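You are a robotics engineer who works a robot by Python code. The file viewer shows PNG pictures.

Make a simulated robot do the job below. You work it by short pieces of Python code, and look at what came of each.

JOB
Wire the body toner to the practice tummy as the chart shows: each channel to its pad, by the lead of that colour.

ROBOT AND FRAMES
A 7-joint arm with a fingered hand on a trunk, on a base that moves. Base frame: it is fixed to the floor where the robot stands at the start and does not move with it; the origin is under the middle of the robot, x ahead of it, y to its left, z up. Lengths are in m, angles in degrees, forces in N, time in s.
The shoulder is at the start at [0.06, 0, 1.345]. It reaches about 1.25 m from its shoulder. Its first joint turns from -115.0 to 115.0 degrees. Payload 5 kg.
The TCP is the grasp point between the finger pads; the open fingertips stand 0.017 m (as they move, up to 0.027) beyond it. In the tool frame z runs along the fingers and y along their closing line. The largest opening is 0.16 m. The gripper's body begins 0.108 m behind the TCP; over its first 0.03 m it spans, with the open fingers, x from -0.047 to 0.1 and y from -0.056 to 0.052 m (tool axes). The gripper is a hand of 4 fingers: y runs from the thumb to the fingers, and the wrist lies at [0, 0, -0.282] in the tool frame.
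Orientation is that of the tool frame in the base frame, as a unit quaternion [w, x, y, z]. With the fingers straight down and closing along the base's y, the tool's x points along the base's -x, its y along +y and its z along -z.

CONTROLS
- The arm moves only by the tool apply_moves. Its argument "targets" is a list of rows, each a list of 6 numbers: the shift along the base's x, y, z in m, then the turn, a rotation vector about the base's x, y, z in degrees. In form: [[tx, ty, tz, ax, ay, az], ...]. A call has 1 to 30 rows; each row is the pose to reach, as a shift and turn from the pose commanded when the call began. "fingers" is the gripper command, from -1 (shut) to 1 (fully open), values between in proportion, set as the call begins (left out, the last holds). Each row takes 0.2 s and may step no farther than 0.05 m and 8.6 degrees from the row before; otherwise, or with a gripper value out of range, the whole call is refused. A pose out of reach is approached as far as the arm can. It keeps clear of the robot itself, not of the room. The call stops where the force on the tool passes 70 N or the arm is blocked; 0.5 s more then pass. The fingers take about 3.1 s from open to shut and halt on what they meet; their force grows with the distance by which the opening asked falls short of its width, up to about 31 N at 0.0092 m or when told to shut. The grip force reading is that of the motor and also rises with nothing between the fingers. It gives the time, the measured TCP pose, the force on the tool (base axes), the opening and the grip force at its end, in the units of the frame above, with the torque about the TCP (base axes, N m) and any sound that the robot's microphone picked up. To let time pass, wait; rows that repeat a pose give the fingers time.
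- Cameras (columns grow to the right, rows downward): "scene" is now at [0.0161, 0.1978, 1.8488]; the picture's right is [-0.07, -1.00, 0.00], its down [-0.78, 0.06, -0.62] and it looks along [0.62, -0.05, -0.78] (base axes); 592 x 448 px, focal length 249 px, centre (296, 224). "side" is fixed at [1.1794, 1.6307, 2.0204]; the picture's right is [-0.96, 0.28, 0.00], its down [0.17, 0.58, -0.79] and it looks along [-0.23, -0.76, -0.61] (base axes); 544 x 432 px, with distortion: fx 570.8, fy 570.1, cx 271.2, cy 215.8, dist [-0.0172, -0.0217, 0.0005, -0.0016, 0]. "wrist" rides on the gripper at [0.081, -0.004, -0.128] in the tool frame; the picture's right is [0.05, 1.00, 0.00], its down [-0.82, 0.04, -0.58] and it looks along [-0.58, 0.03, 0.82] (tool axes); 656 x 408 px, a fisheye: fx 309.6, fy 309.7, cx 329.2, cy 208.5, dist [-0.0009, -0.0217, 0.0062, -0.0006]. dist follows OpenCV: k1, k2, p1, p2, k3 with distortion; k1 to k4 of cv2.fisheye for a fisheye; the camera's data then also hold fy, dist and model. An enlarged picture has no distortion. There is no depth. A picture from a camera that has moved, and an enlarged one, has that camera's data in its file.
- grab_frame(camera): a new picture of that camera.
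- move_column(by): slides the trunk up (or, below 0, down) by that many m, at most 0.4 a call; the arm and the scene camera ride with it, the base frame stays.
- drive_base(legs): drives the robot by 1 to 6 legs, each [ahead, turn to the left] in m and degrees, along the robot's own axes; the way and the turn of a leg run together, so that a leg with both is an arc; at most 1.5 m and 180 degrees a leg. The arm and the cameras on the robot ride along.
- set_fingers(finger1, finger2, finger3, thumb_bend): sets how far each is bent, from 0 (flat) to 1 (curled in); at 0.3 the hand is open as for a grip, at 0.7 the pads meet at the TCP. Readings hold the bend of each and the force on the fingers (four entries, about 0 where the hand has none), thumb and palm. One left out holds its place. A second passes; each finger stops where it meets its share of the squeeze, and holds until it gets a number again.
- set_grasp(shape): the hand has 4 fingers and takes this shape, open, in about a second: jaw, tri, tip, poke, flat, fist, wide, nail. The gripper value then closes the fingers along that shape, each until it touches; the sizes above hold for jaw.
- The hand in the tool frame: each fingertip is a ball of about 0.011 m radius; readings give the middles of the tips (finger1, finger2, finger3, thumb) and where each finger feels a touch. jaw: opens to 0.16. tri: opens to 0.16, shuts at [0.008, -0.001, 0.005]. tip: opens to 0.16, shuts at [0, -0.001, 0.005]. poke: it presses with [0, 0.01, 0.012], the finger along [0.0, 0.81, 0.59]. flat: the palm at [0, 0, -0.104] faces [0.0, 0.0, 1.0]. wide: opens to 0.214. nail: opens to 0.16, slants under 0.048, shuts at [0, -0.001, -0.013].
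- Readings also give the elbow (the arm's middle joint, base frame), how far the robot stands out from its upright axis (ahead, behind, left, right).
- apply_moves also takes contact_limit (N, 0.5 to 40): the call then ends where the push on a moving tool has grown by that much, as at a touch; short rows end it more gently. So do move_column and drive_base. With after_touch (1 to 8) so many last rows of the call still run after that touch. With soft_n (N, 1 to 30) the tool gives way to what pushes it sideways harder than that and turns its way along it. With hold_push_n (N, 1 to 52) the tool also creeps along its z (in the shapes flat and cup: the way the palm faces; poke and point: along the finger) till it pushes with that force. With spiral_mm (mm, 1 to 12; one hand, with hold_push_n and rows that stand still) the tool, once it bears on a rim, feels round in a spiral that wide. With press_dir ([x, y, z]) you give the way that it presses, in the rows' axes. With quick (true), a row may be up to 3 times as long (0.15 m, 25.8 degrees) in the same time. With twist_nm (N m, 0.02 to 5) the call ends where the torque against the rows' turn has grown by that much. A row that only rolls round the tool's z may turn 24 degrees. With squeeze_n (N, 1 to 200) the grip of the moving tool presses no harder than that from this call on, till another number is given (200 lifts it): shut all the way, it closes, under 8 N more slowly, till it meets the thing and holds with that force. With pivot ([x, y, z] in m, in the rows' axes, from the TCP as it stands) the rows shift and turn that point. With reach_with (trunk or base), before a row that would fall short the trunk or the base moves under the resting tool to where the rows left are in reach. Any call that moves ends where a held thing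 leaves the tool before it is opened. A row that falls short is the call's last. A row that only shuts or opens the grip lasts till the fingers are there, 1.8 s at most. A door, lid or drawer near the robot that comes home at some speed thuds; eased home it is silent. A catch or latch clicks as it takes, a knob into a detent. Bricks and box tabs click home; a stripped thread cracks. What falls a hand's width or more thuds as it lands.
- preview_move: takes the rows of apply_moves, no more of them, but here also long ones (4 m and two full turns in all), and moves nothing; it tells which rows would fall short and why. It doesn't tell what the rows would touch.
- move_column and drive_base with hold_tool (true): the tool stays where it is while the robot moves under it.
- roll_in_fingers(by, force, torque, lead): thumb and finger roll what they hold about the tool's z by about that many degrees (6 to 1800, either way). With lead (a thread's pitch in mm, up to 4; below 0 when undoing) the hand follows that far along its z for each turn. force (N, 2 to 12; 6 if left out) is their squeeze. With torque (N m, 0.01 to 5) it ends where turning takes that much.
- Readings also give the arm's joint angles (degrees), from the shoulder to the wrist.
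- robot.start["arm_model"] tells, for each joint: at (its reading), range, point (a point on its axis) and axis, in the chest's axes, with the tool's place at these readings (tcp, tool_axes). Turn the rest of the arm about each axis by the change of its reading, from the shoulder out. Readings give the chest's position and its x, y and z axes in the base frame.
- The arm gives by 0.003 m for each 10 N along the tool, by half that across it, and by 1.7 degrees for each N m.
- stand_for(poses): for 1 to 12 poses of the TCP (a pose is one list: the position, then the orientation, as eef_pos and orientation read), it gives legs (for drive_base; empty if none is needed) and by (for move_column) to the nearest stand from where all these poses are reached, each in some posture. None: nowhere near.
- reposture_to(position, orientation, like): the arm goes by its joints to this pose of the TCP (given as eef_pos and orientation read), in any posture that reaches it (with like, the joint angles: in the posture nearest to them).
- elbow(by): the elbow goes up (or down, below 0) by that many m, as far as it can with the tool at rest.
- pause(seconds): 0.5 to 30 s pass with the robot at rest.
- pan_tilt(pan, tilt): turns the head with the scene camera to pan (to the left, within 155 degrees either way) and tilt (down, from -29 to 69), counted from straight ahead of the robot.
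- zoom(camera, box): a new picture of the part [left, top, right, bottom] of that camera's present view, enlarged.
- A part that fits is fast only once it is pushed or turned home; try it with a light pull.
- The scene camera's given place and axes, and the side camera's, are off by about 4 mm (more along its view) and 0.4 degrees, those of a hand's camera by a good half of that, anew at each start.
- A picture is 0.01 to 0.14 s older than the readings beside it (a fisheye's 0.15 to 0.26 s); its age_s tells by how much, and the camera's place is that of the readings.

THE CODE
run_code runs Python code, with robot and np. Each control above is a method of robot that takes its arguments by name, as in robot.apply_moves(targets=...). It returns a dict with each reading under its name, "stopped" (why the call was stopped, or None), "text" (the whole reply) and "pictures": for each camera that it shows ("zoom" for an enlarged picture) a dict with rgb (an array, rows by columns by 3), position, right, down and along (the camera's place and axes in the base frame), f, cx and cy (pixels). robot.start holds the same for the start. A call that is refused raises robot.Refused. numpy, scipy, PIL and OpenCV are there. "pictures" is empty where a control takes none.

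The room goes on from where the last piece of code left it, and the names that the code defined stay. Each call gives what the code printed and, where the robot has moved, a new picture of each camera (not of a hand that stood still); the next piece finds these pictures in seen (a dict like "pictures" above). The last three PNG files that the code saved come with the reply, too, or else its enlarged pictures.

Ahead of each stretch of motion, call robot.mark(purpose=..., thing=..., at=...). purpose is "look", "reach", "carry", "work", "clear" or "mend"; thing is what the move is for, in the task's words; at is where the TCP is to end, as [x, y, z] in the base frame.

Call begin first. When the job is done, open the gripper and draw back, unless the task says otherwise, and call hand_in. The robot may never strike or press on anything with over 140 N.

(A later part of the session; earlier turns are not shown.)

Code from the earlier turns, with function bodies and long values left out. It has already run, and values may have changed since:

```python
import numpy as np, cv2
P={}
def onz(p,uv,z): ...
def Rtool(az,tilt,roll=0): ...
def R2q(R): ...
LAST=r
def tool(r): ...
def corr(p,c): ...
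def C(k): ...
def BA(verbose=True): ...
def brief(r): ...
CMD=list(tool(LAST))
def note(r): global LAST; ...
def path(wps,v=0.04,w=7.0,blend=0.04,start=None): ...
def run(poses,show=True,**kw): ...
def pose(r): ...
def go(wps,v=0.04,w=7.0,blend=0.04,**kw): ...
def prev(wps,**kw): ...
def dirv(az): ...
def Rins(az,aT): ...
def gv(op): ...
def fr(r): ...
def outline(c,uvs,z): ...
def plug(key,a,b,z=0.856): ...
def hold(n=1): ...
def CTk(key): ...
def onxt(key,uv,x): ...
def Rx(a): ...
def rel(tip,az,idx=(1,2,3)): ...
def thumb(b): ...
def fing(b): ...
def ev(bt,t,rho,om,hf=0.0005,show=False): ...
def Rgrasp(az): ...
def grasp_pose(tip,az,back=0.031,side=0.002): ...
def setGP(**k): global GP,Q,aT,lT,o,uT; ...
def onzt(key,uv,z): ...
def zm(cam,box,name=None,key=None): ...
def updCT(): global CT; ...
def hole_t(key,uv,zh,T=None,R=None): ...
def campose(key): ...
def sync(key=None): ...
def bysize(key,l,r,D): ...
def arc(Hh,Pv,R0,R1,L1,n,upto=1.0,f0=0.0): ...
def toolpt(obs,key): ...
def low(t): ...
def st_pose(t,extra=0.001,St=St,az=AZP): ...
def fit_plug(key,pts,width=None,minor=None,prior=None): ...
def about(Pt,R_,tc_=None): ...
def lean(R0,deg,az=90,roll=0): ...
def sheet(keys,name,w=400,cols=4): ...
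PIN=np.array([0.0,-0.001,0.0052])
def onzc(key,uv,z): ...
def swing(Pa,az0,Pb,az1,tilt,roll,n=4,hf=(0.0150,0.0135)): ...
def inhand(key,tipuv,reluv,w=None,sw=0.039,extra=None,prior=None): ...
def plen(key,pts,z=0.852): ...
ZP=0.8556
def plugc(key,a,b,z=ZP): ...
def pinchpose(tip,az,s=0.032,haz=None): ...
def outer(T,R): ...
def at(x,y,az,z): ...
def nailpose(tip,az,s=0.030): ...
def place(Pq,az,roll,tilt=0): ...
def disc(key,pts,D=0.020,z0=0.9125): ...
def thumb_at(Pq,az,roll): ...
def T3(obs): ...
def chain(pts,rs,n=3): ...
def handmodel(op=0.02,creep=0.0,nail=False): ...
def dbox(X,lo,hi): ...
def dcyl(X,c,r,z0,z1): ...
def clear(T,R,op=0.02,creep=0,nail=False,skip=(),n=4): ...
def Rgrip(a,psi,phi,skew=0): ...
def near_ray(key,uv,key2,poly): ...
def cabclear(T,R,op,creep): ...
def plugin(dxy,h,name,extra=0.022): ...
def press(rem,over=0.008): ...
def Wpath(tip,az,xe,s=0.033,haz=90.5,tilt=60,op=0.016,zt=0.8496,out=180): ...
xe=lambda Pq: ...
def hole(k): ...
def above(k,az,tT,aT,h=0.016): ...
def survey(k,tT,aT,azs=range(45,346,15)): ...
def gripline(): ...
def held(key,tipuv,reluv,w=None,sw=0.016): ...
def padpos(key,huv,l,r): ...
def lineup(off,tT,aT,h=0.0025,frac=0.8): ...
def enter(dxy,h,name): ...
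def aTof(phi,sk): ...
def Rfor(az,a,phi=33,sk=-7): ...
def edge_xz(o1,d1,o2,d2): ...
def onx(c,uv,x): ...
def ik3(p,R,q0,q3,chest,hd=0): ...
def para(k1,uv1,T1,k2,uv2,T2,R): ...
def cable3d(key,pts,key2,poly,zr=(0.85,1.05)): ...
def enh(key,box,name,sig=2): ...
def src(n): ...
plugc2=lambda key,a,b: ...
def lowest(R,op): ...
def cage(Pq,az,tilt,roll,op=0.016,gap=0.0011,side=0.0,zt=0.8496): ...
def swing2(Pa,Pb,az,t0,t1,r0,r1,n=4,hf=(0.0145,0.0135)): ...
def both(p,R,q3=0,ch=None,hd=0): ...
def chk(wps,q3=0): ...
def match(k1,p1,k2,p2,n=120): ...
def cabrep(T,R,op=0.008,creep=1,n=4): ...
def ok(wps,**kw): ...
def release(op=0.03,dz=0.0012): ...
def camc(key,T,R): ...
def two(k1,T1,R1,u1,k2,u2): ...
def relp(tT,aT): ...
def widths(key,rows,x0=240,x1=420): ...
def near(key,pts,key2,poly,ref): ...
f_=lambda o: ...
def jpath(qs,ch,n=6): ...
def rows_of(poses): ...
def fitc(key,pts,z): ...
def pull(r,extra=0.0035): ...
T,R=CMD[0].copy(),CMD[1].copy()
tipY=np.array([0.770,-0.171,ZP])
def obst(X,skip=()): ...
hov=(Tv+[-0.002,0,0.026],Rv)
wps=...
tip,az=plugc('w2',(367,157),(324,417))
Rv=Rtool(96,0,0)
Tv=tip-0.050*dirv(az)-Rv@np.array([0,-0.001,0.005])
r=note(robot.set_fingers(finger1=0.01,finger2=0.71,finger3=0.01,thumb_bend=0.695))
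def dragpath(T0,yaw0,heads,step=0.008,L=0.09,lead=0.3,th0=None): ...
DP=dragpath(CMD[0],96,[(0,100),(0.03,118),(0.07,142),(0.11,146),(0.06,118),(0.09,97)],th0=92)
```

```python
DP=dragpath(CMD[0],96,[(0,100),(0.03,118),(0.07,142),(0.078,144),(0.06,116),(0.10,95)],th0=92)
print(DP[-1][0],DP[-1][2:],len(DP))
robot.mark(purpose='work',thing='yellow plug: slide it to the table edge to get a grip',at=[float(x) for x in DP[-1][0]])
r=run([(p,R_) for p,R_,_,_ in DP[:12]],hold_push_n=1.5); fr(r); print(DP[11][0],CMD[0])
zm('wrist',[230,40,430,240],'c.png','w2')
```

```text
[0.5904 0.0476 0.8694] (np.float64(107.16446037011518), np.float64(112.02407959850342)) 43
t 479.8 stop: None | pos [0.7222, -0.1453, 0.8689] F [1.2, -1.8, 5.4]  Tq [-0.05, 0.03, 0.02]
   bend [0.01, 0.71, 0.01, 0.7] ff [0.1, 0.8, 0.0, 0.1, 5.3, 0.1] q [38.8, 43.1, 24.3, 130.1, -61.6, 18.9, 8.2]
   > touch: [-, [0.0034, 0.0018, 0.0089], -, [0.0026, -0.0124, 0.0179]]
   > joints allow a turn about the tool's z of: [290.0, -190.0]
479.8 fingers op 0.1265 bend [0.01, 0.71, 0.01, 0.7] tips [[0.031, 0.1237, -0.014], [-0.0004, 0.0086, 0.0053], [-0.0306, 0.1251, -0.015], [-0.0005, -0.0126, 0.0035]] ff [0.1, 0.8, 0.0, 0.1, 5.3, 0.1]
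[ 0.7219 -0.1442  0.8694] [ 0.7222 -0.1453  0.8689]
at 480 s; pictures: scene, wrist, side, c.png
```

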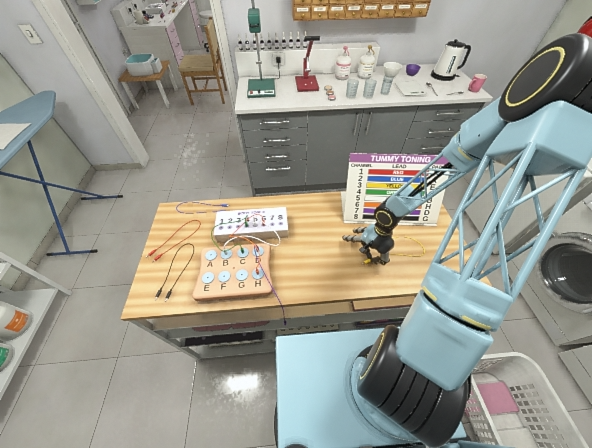

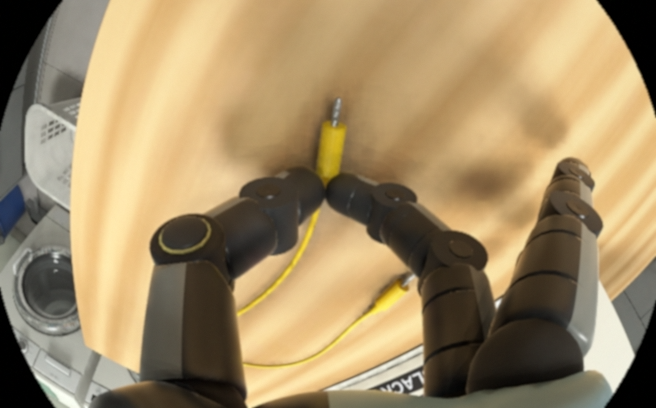

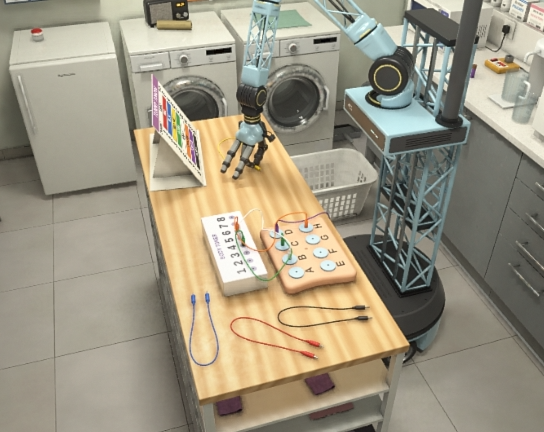

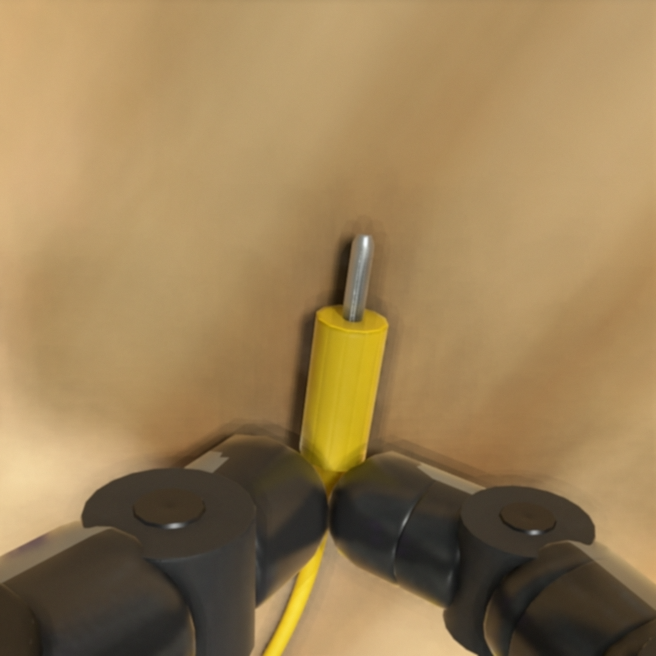

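```python
d0=CMD[0]-DP[11][0]+[0,0,0.0007]
ps=[(p+d0,R_) for p,R_,_,_ in DP[13:]]
t=robot.preview_move(targets=rows_of(ps))['text'].split('\n')[0]; print(t,len(ps))
ps=[(p+d0,R_) for p,R_,_,_ in DP[12:]]
ps=[ps[0]]+[ps[int(round(i))] for i in np.linspace(1,len(ps)-1,29)]
if t.startswith('every'):
    r=run(ps,hold_push_n=1.5); fr(r)
    zm('wrist',[200,40,430,280],'c.png','w2')
```

```text
would fall short: row 20, 21, 22, 23, 24, 25, 26, 27, 28, 29, 30 (row 20: joint 4 at its end (1 is at the shoulder); short by 0.007 m and 1.0 degrees; the last pose is in reach with the trunk moved by 0.1 m; with reach_with the robot looks for a place from which the rows are in reach) 30
at 484 s; pictures: scene, wrist, side
```

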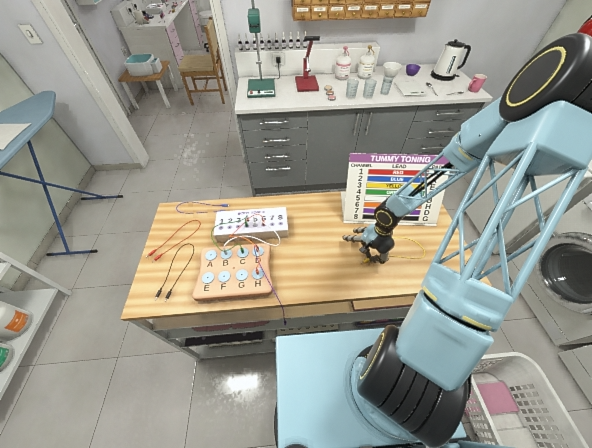

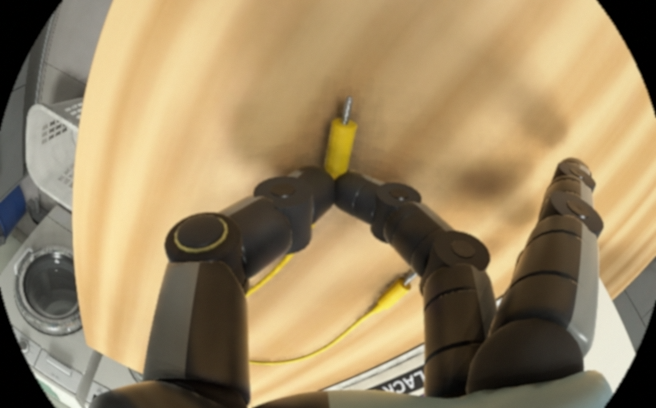

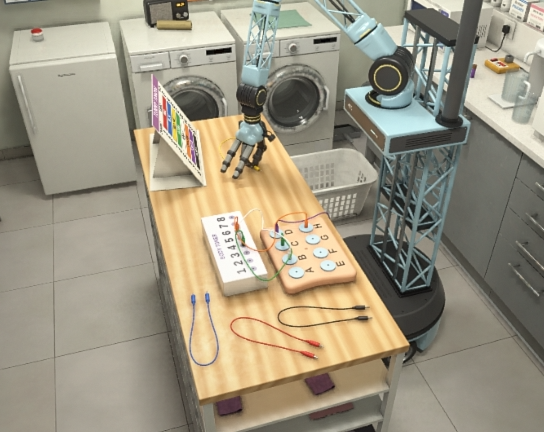

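```python
NL=np.array([[0.008,-0.013,0.0195],[-0.008,-0.013,0.0195]])
T0_,R0_=CMD[0].copy(),CMD[1].copy(); low0=(T0_+NL@R0_.T)[:,2].min()+0.0007
d0=(T0_+R0_@PIN)-DP[11][0]
ps=[]
for i,(p,_,yaw,_) in enumerate(DP[12:]):
    R_=Rtool(yaw,22*min(1,(i+1)/12),0); T_=p+d0-R_@PIN; T_[2]=low0-(NL@R_.T)[:,2].min(); ps.append((T_,R_))
ps=[ps[int(round(i))] for i in np.linspace(0,len(ps)-1,30)]
t=robot.preview_move(targets=rows_of(ps))['text'].split('\n')[0]; print(t,ps[-1][0])
if t.startswith('every'):
    r=run(ps,hold_push_n=1.5); fr(r)
    zm('wrist',[200,40,430,280],'c.png','w2')
```

```text
every row is in reach [0.5914 0.0444 0.8712]
t 484.8 stop: stopped in row 2: the held thing left the tool; the commanded pose is now the measured one | pos [0.7209, -0.1428, 0.8677] F [-0.2, -0.7, 2.8]  Tq [0.03, 0.05, -0.02]
   bend [0.01, 0.71, 0.01, 0.68] ff [0.0, 0.1, 0.0, 0.0, 2.8, 0.1] q [39.4, 43.5, 25.1, 130.0, -60.9, 19.5, 6.9]
   > touch: [-, -, -, [-0.004, -0.0166, 0.0175]]
   > joints allow a turn about the tool's z of: [290.0, -190.0]
   > stopped in row 2: the held thing left the tool; the commanded pose is now the measured one
484.8 fingers op 0.1291 bend [0.01, 0.71, 0.01, 0.68] tips [[0.0294, 0.1247, -0.0159], [-0.0005, 0.0071, 0.0047], [-0.0306, 0.1251, -0.015], [-0.0004, -0.0157, 0.0043]] ff [0.0, 0.1, 0.0, 0.0, 2.8, 0.1]
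at 485 s; pictures: scene, wrist, side, c.png
```

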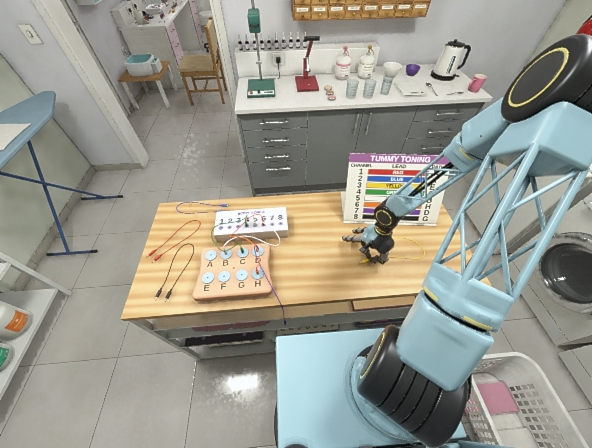

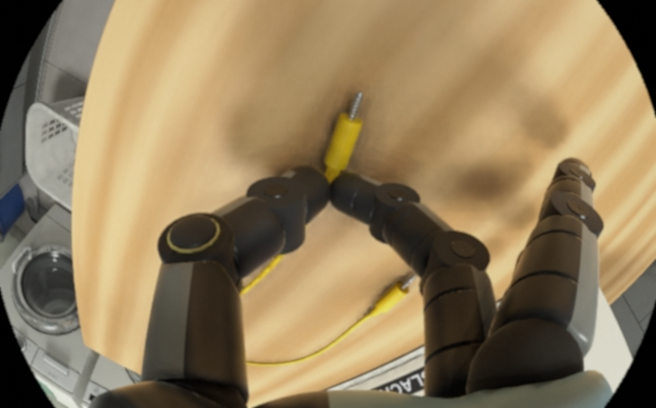

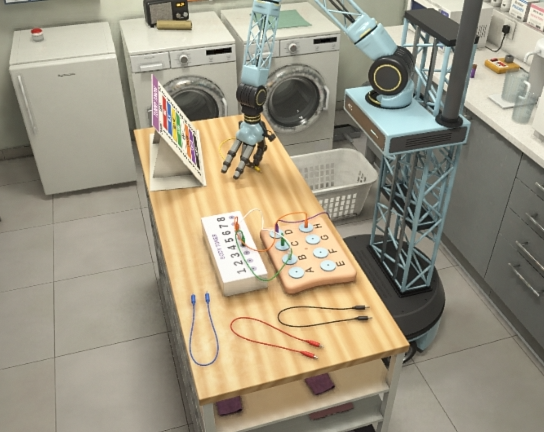

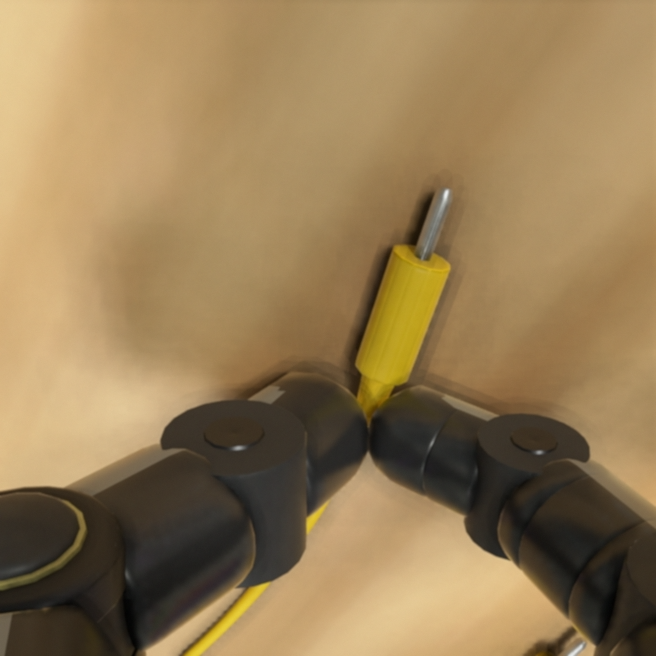

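```python
T0_,R0_=CMD[0].copy(),CMD[1].copy(); low0=(T0_+NL@R0_.T)[:,2].min()+0.0005
DP=dragpath(T0_+R0_@PIN,122,[(0,122),(0.025,142),(0.083,146),(0.06,116),(0.10,95)],th0=108,step=0.009)
ps=[]
for i,(p,_,yaw,_) in enumerate(DP):
    R_=Rtool(yaw,2+20*min(1,(i+1)/12),0); T_=p-R_@PIN; T_[2]=low0-(NL@R_.T)[:,2].min(); ps.append((T_,R_))
t=robot.preview_move(targets=rows_of(ps))['text'].split('\n')[0]; print(t,len(ps),ps[-1][0],DP[-1][2:])
if t.startswith('every'):
    r=run(ps,hold_push_n=1.5); fr(r)
    zm('wrist',[200,40,430,280],'c.png','w2')
```

```text
would fall short: row 30 (row 30: joint 4 at its end (1 is at the shoulder); short by 0.005 m and 1.0 degrees; the last pose is in reach with the trunk moved by 0.05 m; with reach_with the robot looks for a place from which the rows are in reach) 30 [0.5723 0.063  0.8698] (np.float64(107.32669043901376), np.float64(112.20755777001965))
at 485 s; pictures: scene, wrist, side
```

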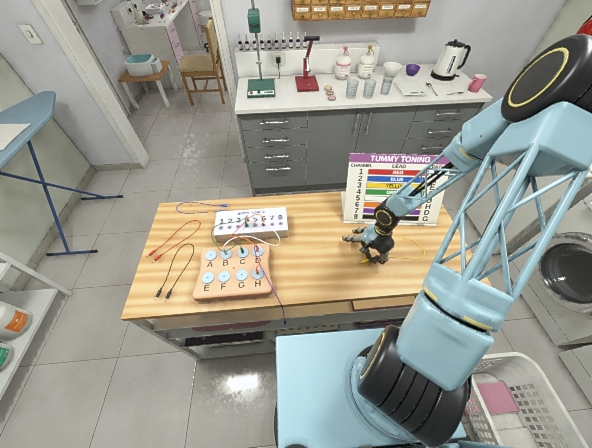

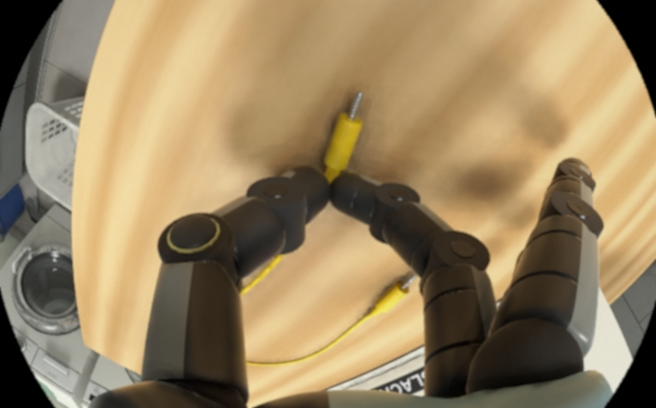

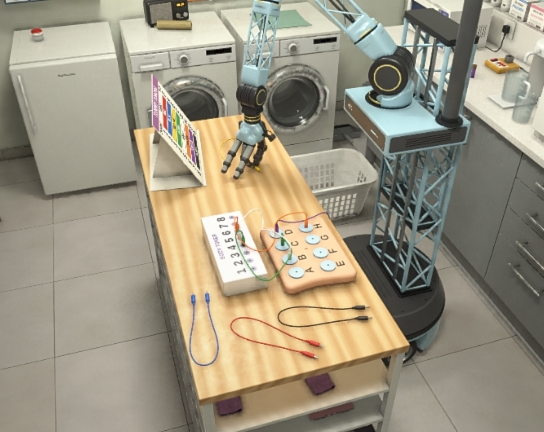

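```python
DP=dragpath(T0_+R0_@PIN,122,[(0,122),(0.025,142),(0.058,146),(0.06,116),(0.10,95)],th0=108,step=0.009)
ps=[]
for i,(p,_,yaw,_) in enumerate(DP):
    R_=Rtool(yaw,2+20*min(1,(i+1)/12),0); T_=p-R_@PIN; T_[2]=low0-(NL@R_.T)[:,2].min(); ps.append((T_,R_))
t=robot.preview_move(targets=rows_of(ps))['text'].split('\n')[0]; print(t,len(ps),ps[-1][0],DP[-1][2:])
if t.startswith('every') and ps[-1][0][0]>0.587:
    r=run(ps,hold_push_n=1.5); fr(r)
    zm('wrist',[200,40,430,280],'c.png','w2')
```

```text
every row is in reach 28 [0.5925 0.0483 0.8698] (np.float64(106.8708497844712), np.float64(111.56782112067314))
t 491.3 stop: None | pos [0.5921, 0.0488, 0.8736] F [-0.5, 0.1, -0.4]  Tq [0.0, -0.03, 0.02]
   bend [0.01, 0.71, 0.01, 0.69] ff [0.0, 0.0, 0.0, 0.0, 0.0, 0.0] q [39.0, 46.4, 32.2, 144.8, -37.9, 6.3, 7.8]
   > joints allow a turn about the tool's z of: [280.0, -220.0]
491.3 fingers op 0.1289 bend [0.01, 0.71, 0.01, 0.69] tips [[0.0294, 0.1247, -0.0159], [-0.0005, 0.0071, 0.0047], [-0.0306, 0.1251, -0.015], [-0.0004, -0.0157, 0.0043]] ff [0.0, 0.0, 0.0, 0.0, 0.0, 0.0]
at 491 s; pictures: scene, wrist, side, c.png
```

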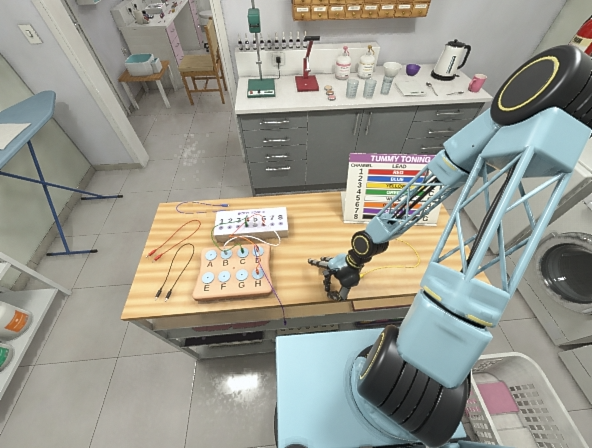

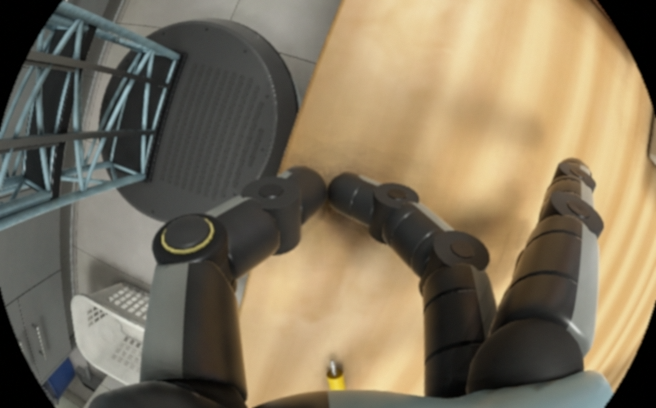

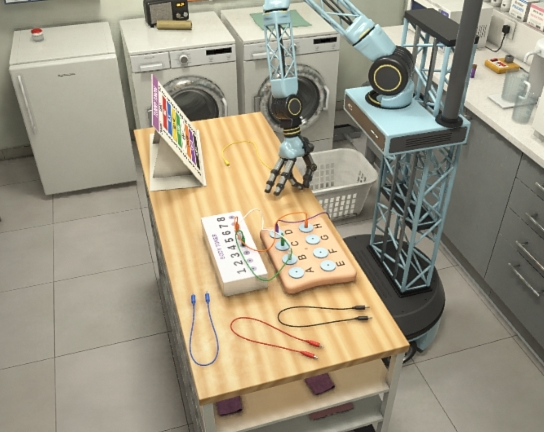

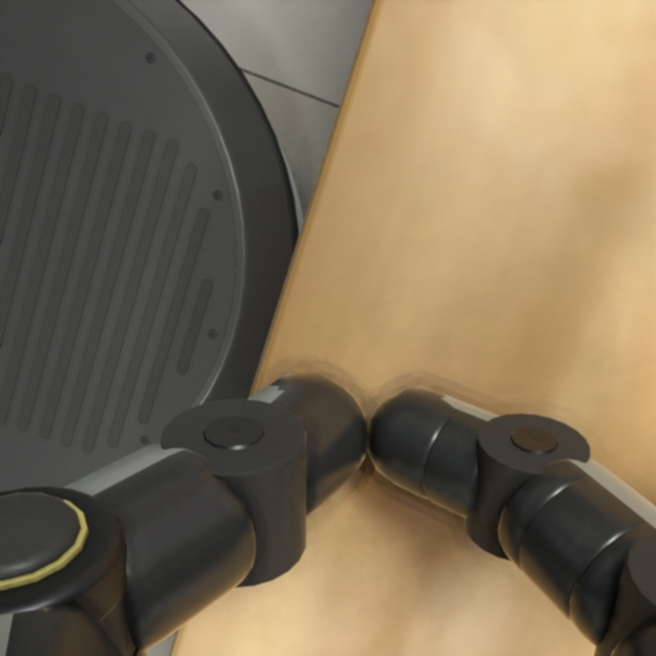

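```python
zm('wrist',[250,300,420,408],'c.png','w2')
zm('scene',[310,225,440,310],'a.png','sc')
zm('side',[210,125,320,205],'b.png','dp')
```

```text
at 491 s; pictures: c.png, a.png, b.png
```

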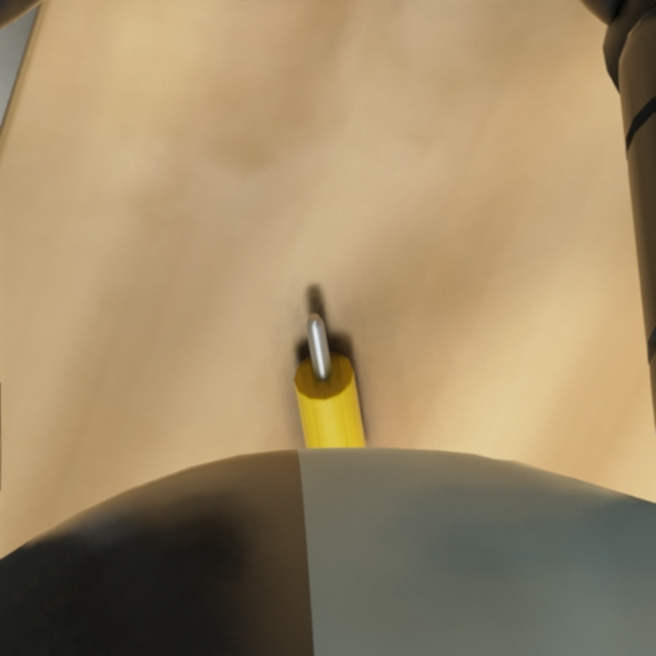

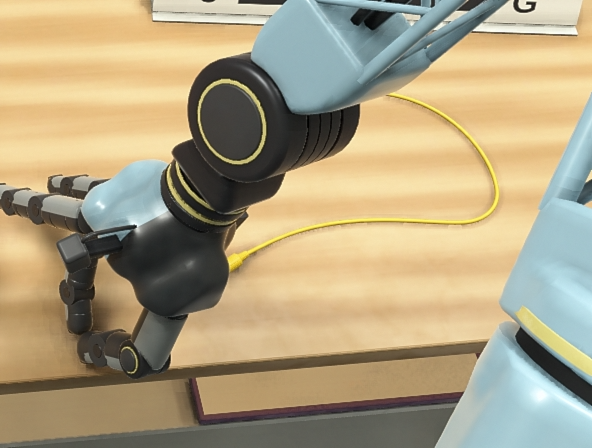

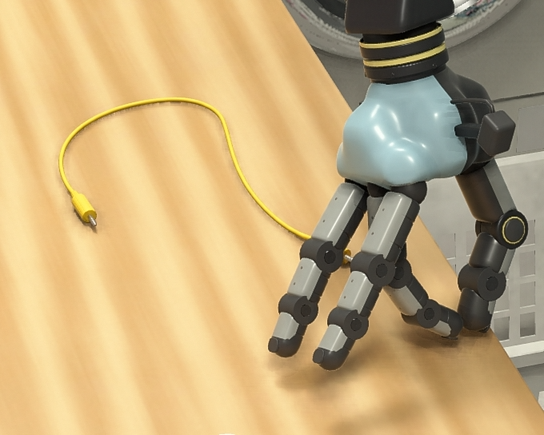

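```python
tip=onzc('w2',(316,319),ZP); b_=onzc('w2',(333,448),ZP); rel_=onz(C('sc'),(248,256),ZP); print(tip,b_,rel_,np.degrees(np.arctan2(*(tip-b_)[1::-1])),np.degrees(np.arctan2(*(tip-rel_)[1::-1])),np.linalg.norm(tip-rel_))
print([onz(C('sc'),uv,0.852).round(3) for uv in ((275,240),(320,226),(370,220),(440,221),(485,216),(497,190))])
robot.mark(purpose='mend',thing='yellow plug: get behind it again',at=[float(x) for x in tip-0.05*dirv(120)+[0,0,0.014]])
T0_,R0_=tool(LAST)
r=note(robot.move_column(by=0.11)); brief(r); print(r['chest position'])
T1_,R1_=tool(r); CMD[:]=[CMD[0]+T1_-T0_,CMD[1]]
az=122
Rv=Rtool(az,0,0); Tv=tip-0.054*dirv(az)-Rv@np.array([0,-0.003,0.005]); Tv[2]=0.8496+0.0195
hov=(Tv+[0,0,0.022],Rv)
wps=[(hov[0]+[-0.005,0.012,0.03],Rv),hov]
if ok(wps):
    r=go(wps,v=0.025); fr(r)
    zm('wrist',[230,40,430,240],'c.png','w2')
```

```text
[ 0.6341 -0.0636  0.8556] [ 0.6483 -0.0924  0.8556] [ 0.6532 -0.104   0.8556] 116.23018654763796 115.28739864291386 0.044662256241129
[array([ 0.668, -0.132,  0.852]), array([ 0.678, -0.176,  0.852]), array([ 0.681, -0.221,  0.852]), array([ 0.675, -0.283,  0.852]), array([ 0.677, -0.324,  0.852]), array([ 0.701, -0.345,  0.852])]
t 493.2 stop: None | pos [0.5928, 0.0482, 0.9814] F [-0.2, -0.2, 0.2]  Tq [0.01, -0.05, -0.01]
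   bend [0.01, 0.71, 0.01, 0.69] ff [0.0, 0.0, 0.0, 0.0, 0.0, 0.1] q [39.1, 46.6, 32.3, 144.7, -38.7, 6.4, 8.5]
[0.2078, -0.0005, 1.3527]
every row is in reach
t 495.6 stop: None | pos [0.6664, -0.1095, 0.8917] F [-0.4, -0.8, 0.0]  Tq [0.02, -0.02, 0.01]
   bend [0.01, 0.71, 0.01, 0.69] ff [0.1, 0.0, 0.0, 0.0, 0.0, 0.0] q [8.7, 51.1, -6.6, 134.6, -46.6, -7.3, 1.8]
   > joints allow a turn about the tool's z of: [310.0, -220.0]
495.6 fingers op 0.1289 bend [0.01, 0.71, 0.01, 0.69] tips [[0.0294, 0.1247, -0.0159], [-0.0005, 0.0071, 0.0047], [-0.0306, 0.1251, -0.015], [-0.0004, -0.0157, 0.0043]] ff [0.1, 0.0, 0.0, 0.0, 0.0, 0.0]
at 496 s; pictures: scene, wrist, side, c.png
```

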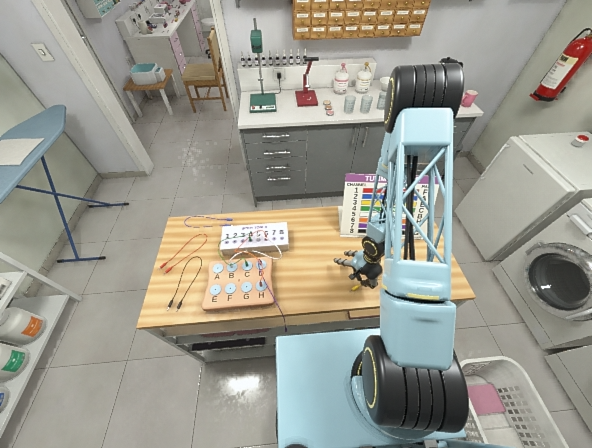

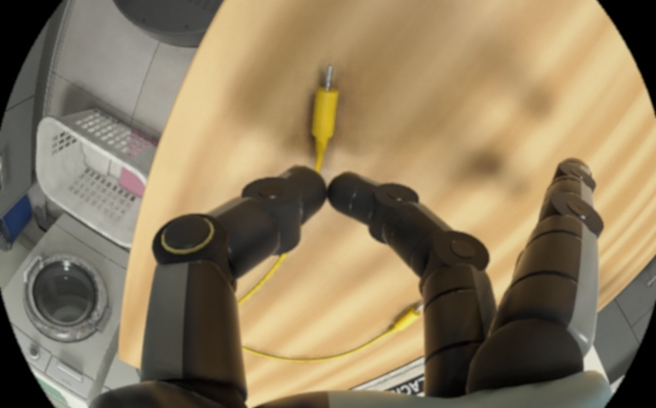

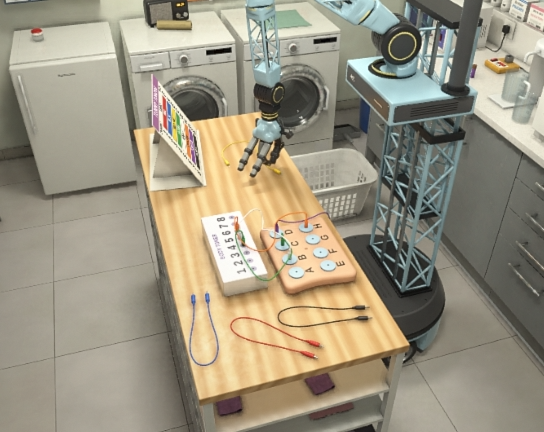

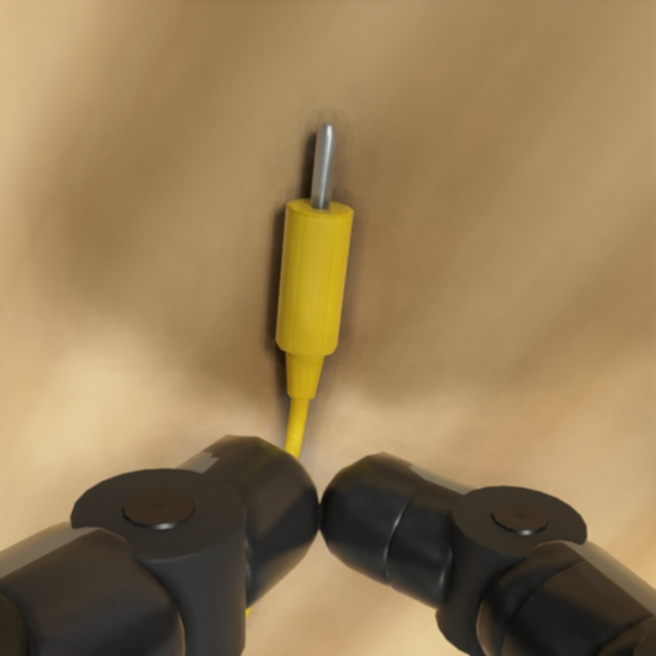

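```python
tip,az=plugc('w2',(328,123),(300,399))
Rv=Rtool(120,0,0); Tv=tip-0.052*dirv(az)-Rv@np.array([0,-0.0035,0.005]); Tv[2]=0.8496+0.0225
robot.mark(purpose='reach',thing='yellow lead plug',at=[float(x) for x in Tv])
r=go([(Tv,Rv)],v=0.012,show=False)
r=run([(Tv-[0,0,d],Rv) for d in (0.001,0.002,0.003,0.004,0.005,0.006)],contact_limit=1.5); fr(r)
zm('wrist',[260,60,400,220],'c.png','w2')
```

```text
tip [ 0.6318 -0.0609  0.8556] az 118.7 len 0.0511
t 498.5 stop: stopped in row 6: the force on the tool changed by as much as was asked; the commanded pose now lies on the row's line, as far along as the tool got | pos [0.6583, -0.1039, 0.8692] F [-0.6, -0.1, 0.4]  Tq [-0.03, 0.01, 0.01]
   bend [0.01, 0.71, 0.01, 0.69] ff [0.0, 0.1, 0.1, 0.0, 0.9, 0.1] q [5.9, 54.3, -9.0, 134.3, -43.9, -10.8, 2.0]
   > touch: [-, -, -, [-0.0061, -0.0139, 0.0162]]
   > joints allow a turn about the tool's z of: [310.0, -230.0]
   > stopped in row 6: the force on the tool changed by as much as was asked; the commanded pose now lies on the row's line, as far along as the tool got
498.5 fingers op 0.1289 bend [0.01, 0.71, 0.01, 0.69] tips [[0.0294, 0.1247, -0.0159], [-0.0005, 0.0071, 0.0047], [-0.0306, 0.1251, -0.015], [-0.0004, -0.0157, 0.0043]] ff [0.0, 0.1, 0.1, 0.0, 0.9, 0.1]
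at 498 s; pictures: scene, wrist, side, c.png
```

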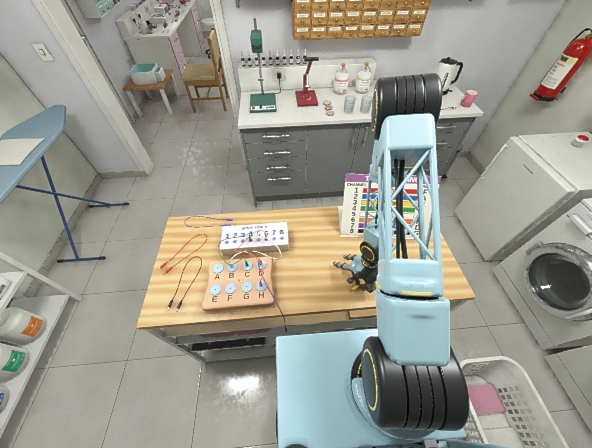

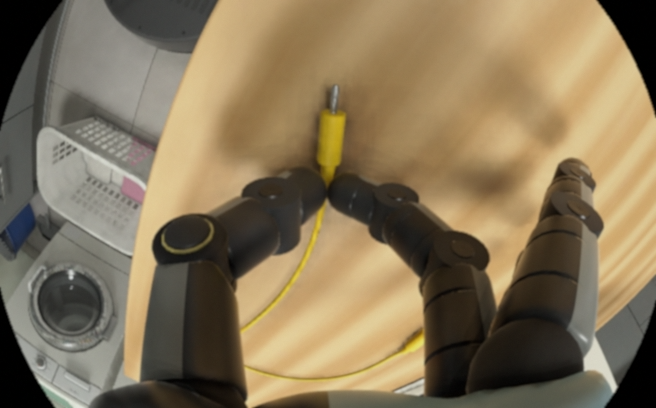

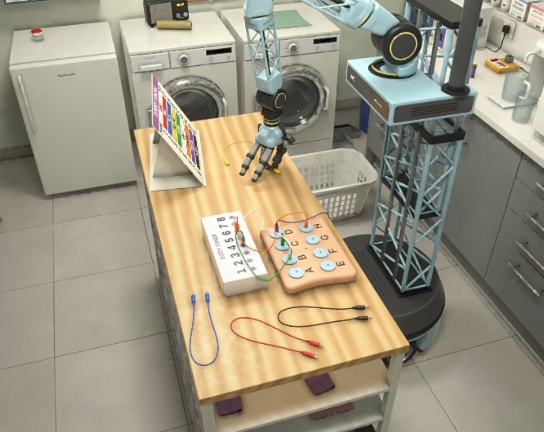

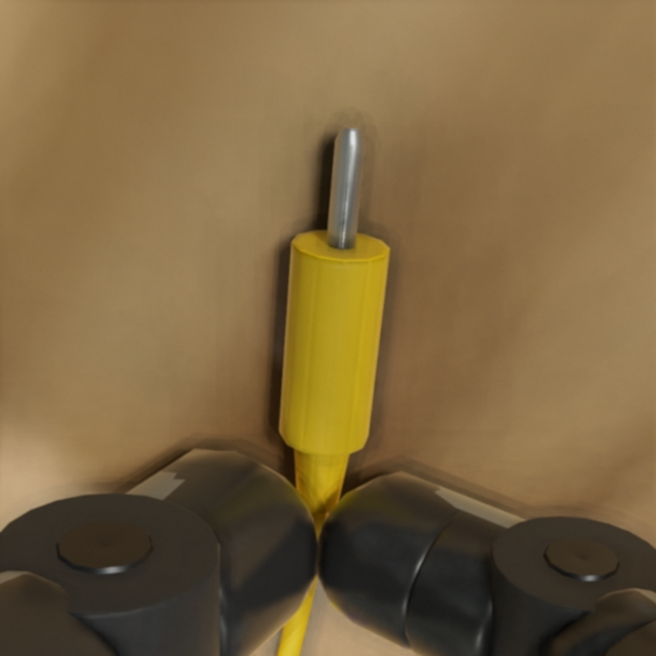

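```python
DP=dragpath(CMD[0]-[0,0,0.0006],120,[(0,120),(0.04,128),(0.05,112),(0.08,94)],th0=118.7,step=0.007)
print(len(DP),DP[-1][0],DP[-1][2:])
ps=[(p,R_) for p,R_,_,_ in DP]
t=robot.preview_move(targets=rows_of(ps))['text'].split('\n')[0]; print(t)
if t.startswith('every'):
    robot.mark(purpose='work',thing='yellow plug: slide it to the table edge to get a grip',at=[float(x) for x in DP[-1][0]])
    r=run(ps[:12]); fr(r)
    zm('wrist',[230,40,430,240],'c.png','w2')
```

```text
25 [0.5931 0.05   0.8686] (np.float64(104.75830858029789), np.float64(109.04115511471127))
every row is in reach
t 501.3 stop: None | pos [0.6156, -0.036, 0.8695] F [0.1, -1.1, 1.3]  Tq [-0.04, -0.03, 0.0]
   bend [0.01, 0.71, 0.01, 0.7] ff [0.0, 0.3, 0.1, 0.1, 1.5, 0.1] q [-8.1, 55.9, -12.8, 141.2, -32.3, -19.4, 2.4]
   > touch: [-, -, -, [0.0049, -0.0142, 0.0178]]
   > joints allow a turn about the tool's z of: [310.0, -230.0]
501.3 fingers op 0.1283 bend [0.01, 0.71, 0.01, 0.7] tips [[0.0294, 0.1247, -0.0159], [-0.0005, 0.0091, 0.0052], [-0.0306, 0.1251, -0.015], [0.0006, -0.0145, 0.0051]] ff [0.0, 0.3, 0.1, 0.1, 1.5, 0.1]
at 502 s; pictures: scene, wrist, side, c.png
```

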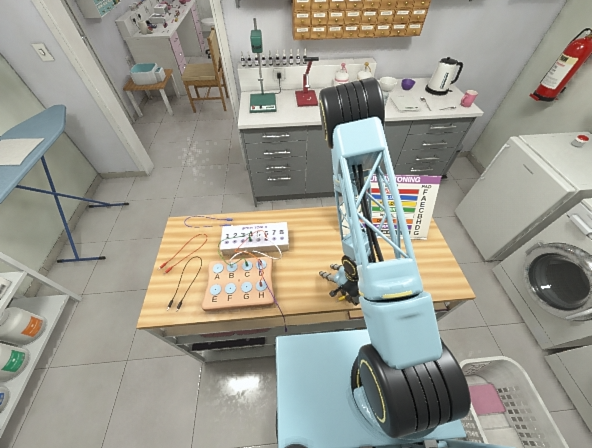

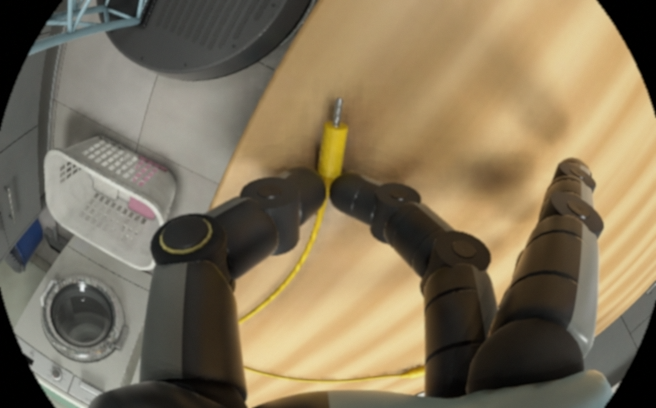

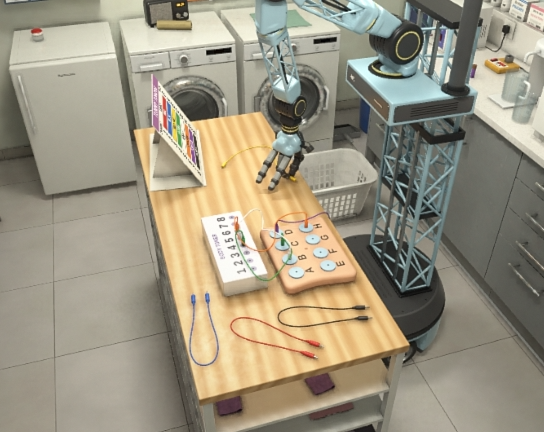

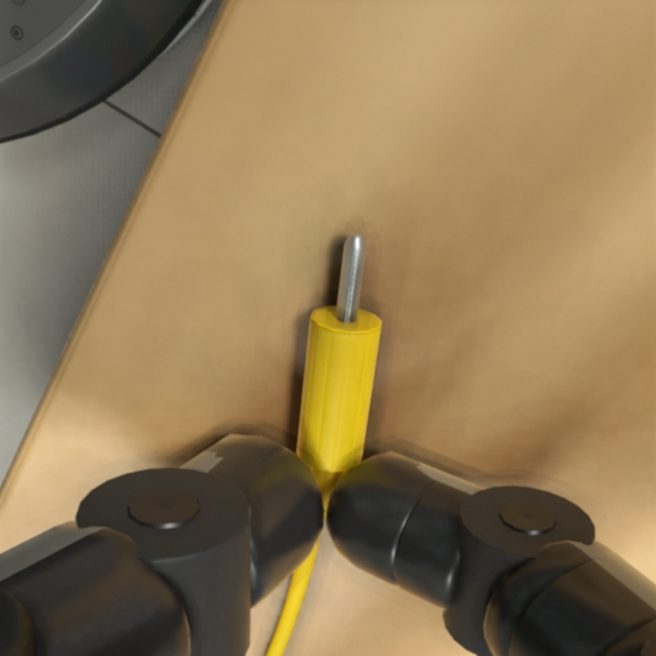

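```python
rem=ps[12:]
rem=[(p+np.array([-0.007*min(1,(i+1)/7),0,-0.0003]),R_) for i,(p,R_) in enumerate(rem)]
t=robot.preview_move(targets=rows_of(rem))['text'].split('\n')[0]; print(t)
if t.startswith('every'):
    r=run(rem); fr(r)
    zm('wrist',[230,40,430,240],'c.png','w2')
```

```text
every row is in reach
t 504.8 stop: None | pos [0.5873, 0.0486, 0.871] F [0.7, -1.6, 5.7]  Tq [-0.07, 0.08, 0.02]
   bend [0.01, 0.71, 0.01, 0.7] ff [0.0, 1.5, 0.0, 0.0, 5.1, 0.0] q [-16.8, 55.7, -7.1, 144.0, -16.2, -20.3, 13.2]
   > touch: [-, [0.004, 0.0022, 0.0099], -, [0.0043, -0.0128, 0.0165]]
   > joints allow a turn about the tool's z of: [280.0, -260.0]
504.8 fingers op 0.1278 bend [0.01, 0.71, 0.01, 0.7] tips [[0.0294, 0.1247, -0.0159], [-0.0006, 0.0098, 0.0058], [-0.0306, 0.1251, -0.015], [0.0006, -0.0145, 0.0051]] ff [0.0, 1.5, 0.0, 0.0, 5.1, 0.0]
at 505 s; pictures: scene, wrist, side, c.png
```

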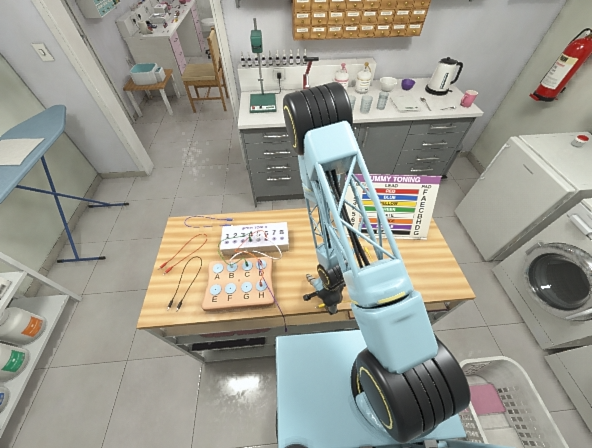

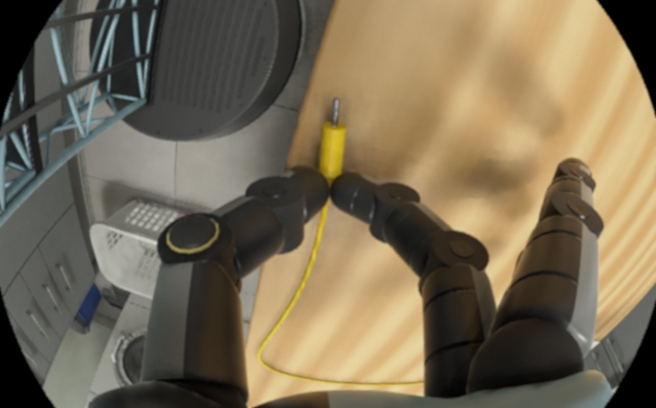

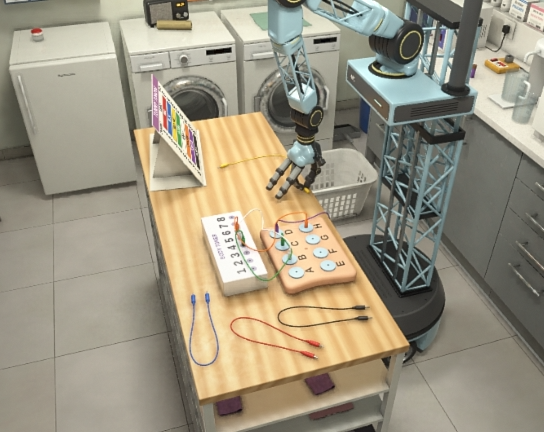

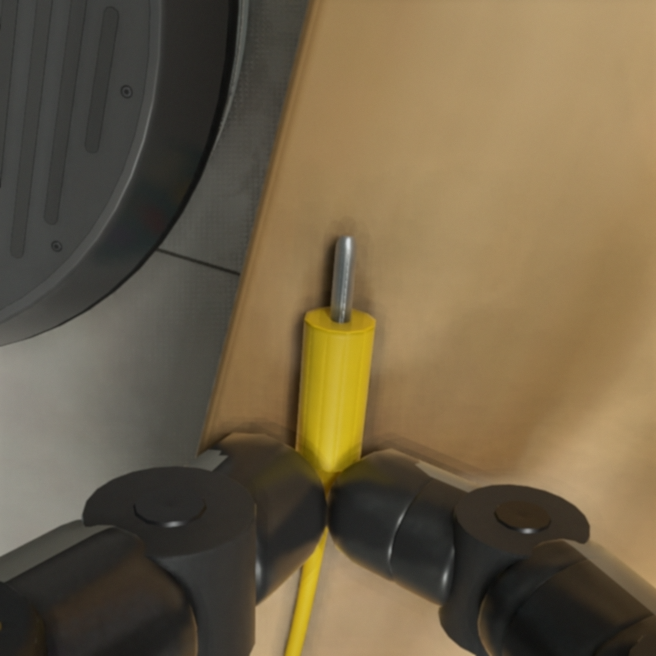

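```python
T,R=CMD[0].copy(),CMD[1].copy(); print(T)
zt=T[2]+0.0017-0.0193; print(zt)
# the hand stands 1.7 mm above its command
tip,az=plugc('w2',(346,236),(331,470),zt+0.006-0.0017); tip[2]=zt+0.006
Ef=np.array([onzc('w2',uv,zt-0.0017) for uv in ((313,0),(272,150),(238,280),(200,440))]); print(Ef)
xf=Ef[-1,0]; Pq=tip-0.033*dirv(az); print(Pq,xf)
Tu=T+[0,0,0.0028]
r=run([(Tu,R)]*3,fingers=gv(0.016)); fr(r)
```

```text
[0.5861 0.05   0.8683]
0.8507
tip [0.5745 0.0935 0.855 ] az 104.7 len 0.0422
[[0.5603 0.1215 0.849 ]
 [0.5601 0.1008 0.849 ]
 [0.5601 0.0796 0.849 ]
 [0.5607 0.0481 0.849 ]]
[0.5829 0.0616 0.8567] 0.5607369011741591
t 505.9 stop: None | pos [0.587, 0.0509, 0.8719] F [-0.2, -0.6, 0.8] [-0.12, -0.32, -0.02] Tq [0.0, 0.01, -0.01]
   bend [0.03, 0.67, 0.01, 0.67] ff [0.0, 0.1, 0.0, 0.0, 0.0, 0.0] q [-16.8, 55.6, -7.0, 144.2, -16.1, -20.5, 13.2]
   > joints allow a turn about the tool's z of: [280.0, -260.0]
505.9 tip op 0.011 bend [0.03, 0.67, 0.01, 0.67] tips [[0.0303, 0.1221, -0.0123], [-0.0003, 0.0163, 0.0059], [-0.0306, 0.1251, -0.015], [-0.0001, -0.0192, 0.005]] ff [0.0, 0.1, 0.0, 0.0, 0.0, 0.0]
at 506 s; pictures: scene, wrist, side
```

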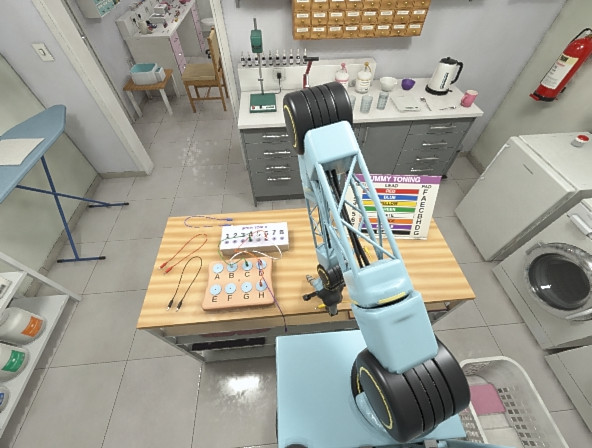

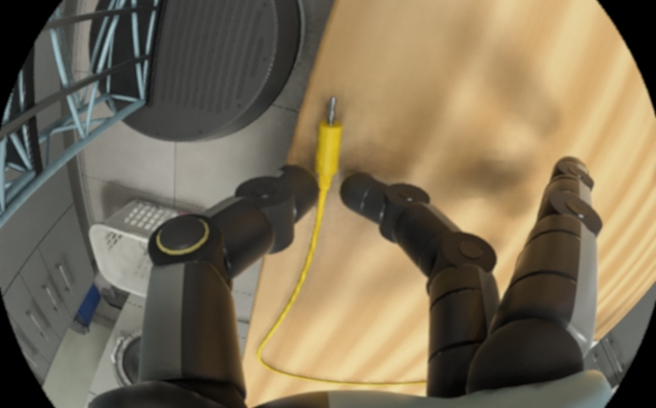

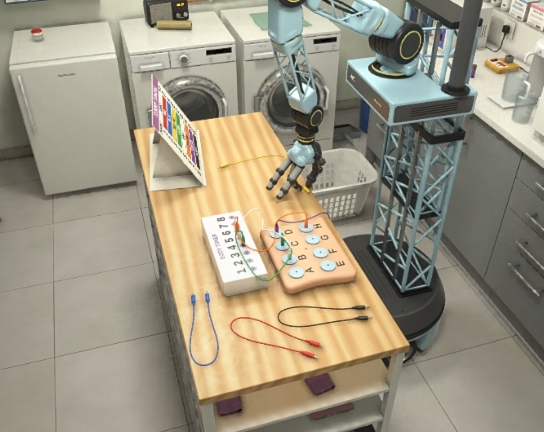

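```python
zm('wrist',[230,40,430,240],'c.png','w2')
im=P['w2']['rgb']
```

```text
at 506 s; pictures: c.png
```

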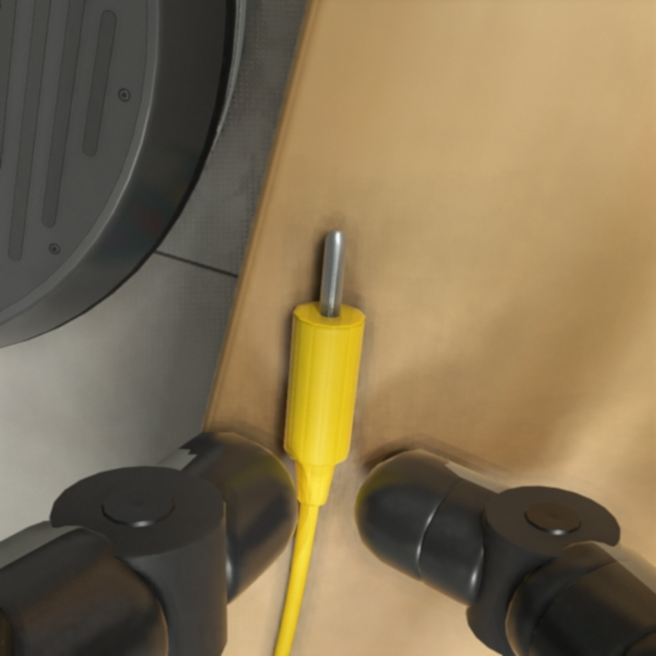

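```python
zt=0.8507
tip,az=plugc('w2',(335,230),(313,505),zt+0.006)
Ef=np.array([onzc('w2',uv,zt) for uv in ((311,0),(270,150),(237,278),(203,425))]); xf=Ef[-2:,0].mean(); print(Ef)
Pq=tip-0.0335*dirv(az); print(Pq)
c1=cage(Pq,103,4,0,side=0.001,gap=0.001,zt=zt)
Pa=np.array([xf+0.009,Pq[1]-0.001,zt+0.006]); R_=Rtool(102,18,-1); T_=Pa-R_@PIN
T_[2]+=zt+0.0142-(T_+R_@np.array([0,0.0187,0.006]))[2]; c2=(T_,R_)
Pe=np.array([xf+0.0033,Pq[1]-0.003,zt+0.006])
wps=[c1,c2]+swing2(Pa,Pe,102,18,60,-1,-23,hf=(0.0145,0.0133))
for T_,R_ in wps: print(clear(T_-[xf-0.559,0,zt-0.85],R_,0.016,n=3))
if ok(wps,v=0.007,w=5,blend=0.002):
    r=go(wps,v=0.005,w=5,blend=0.0015); fr(r)
    zm('wrist',[260,90,400,250],'c.png','w2')
```

```text
tip [0.5727 0.0936 0.8567] az 103.3 len 0.0512
[[0.56   0.1214 0.8507]
 [0.5598 0.1005 0.8507]
 [0.5598 0.0795 0.8507]
 [0.5606 0.0508 0.8507]]
[0.5804 0.061  0.8567]
[(1.0, 'f2', 'table'), (1.4, 'th', 'table'), (21.3, 'f3', 'table')]
[(1.0, 'f2', 'table'), (7.0, 'th', 'table'), (14.8, 'f3', 'table')]
[(1.3, 'f2', 'table'), (3.9, 'th', 'table'), (20.6, 'f3', 'table')]
[(2.2, 'th', 'table'), (2.3, 'f2', 'table'), (26.7, 'f3', 'table')]
[(1.8, 'th', 'table'), (3.3, 'f2', 'table'), (32.9, 'f3', 'table')]
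[(2.2, 'f2', 'table'), (3.0, 'th', 'table'), (13.9, 'palm', 'table')]
every row is in reach
t 509.8 stop: None | pos [0.5664, 0.0523, 0.8603] F [0.4, -0.1, -0.1]  Tq [0.02, 0.01, -0.01]
   bend [0.01, 0.66, 0.01, 0.66] ff [0.0, 0.0, 0.0, 0.1, 0.0, 0.0] q [35.7, 76.1, 1.7, 127.1, -110.7, -49.9, 40.3]
   > joints allow a turn about the tool's z of: [140.0, -250.0]
509.8 tip op 0.0146 bend [0.01, 0.66, 0.01, 0.66] tips [[0.0294, 0.125, -0.015], [0.0, 0.0191, 0.0068], [-0.0306, 0.1251, -0.015], [0.0002, -0.0204, 0.004]] ff [0.0, 0.0, 0.0, 0.1, 0.0, 0.0]
at 510 s; pictures: scene, wrist, side, c.png
```

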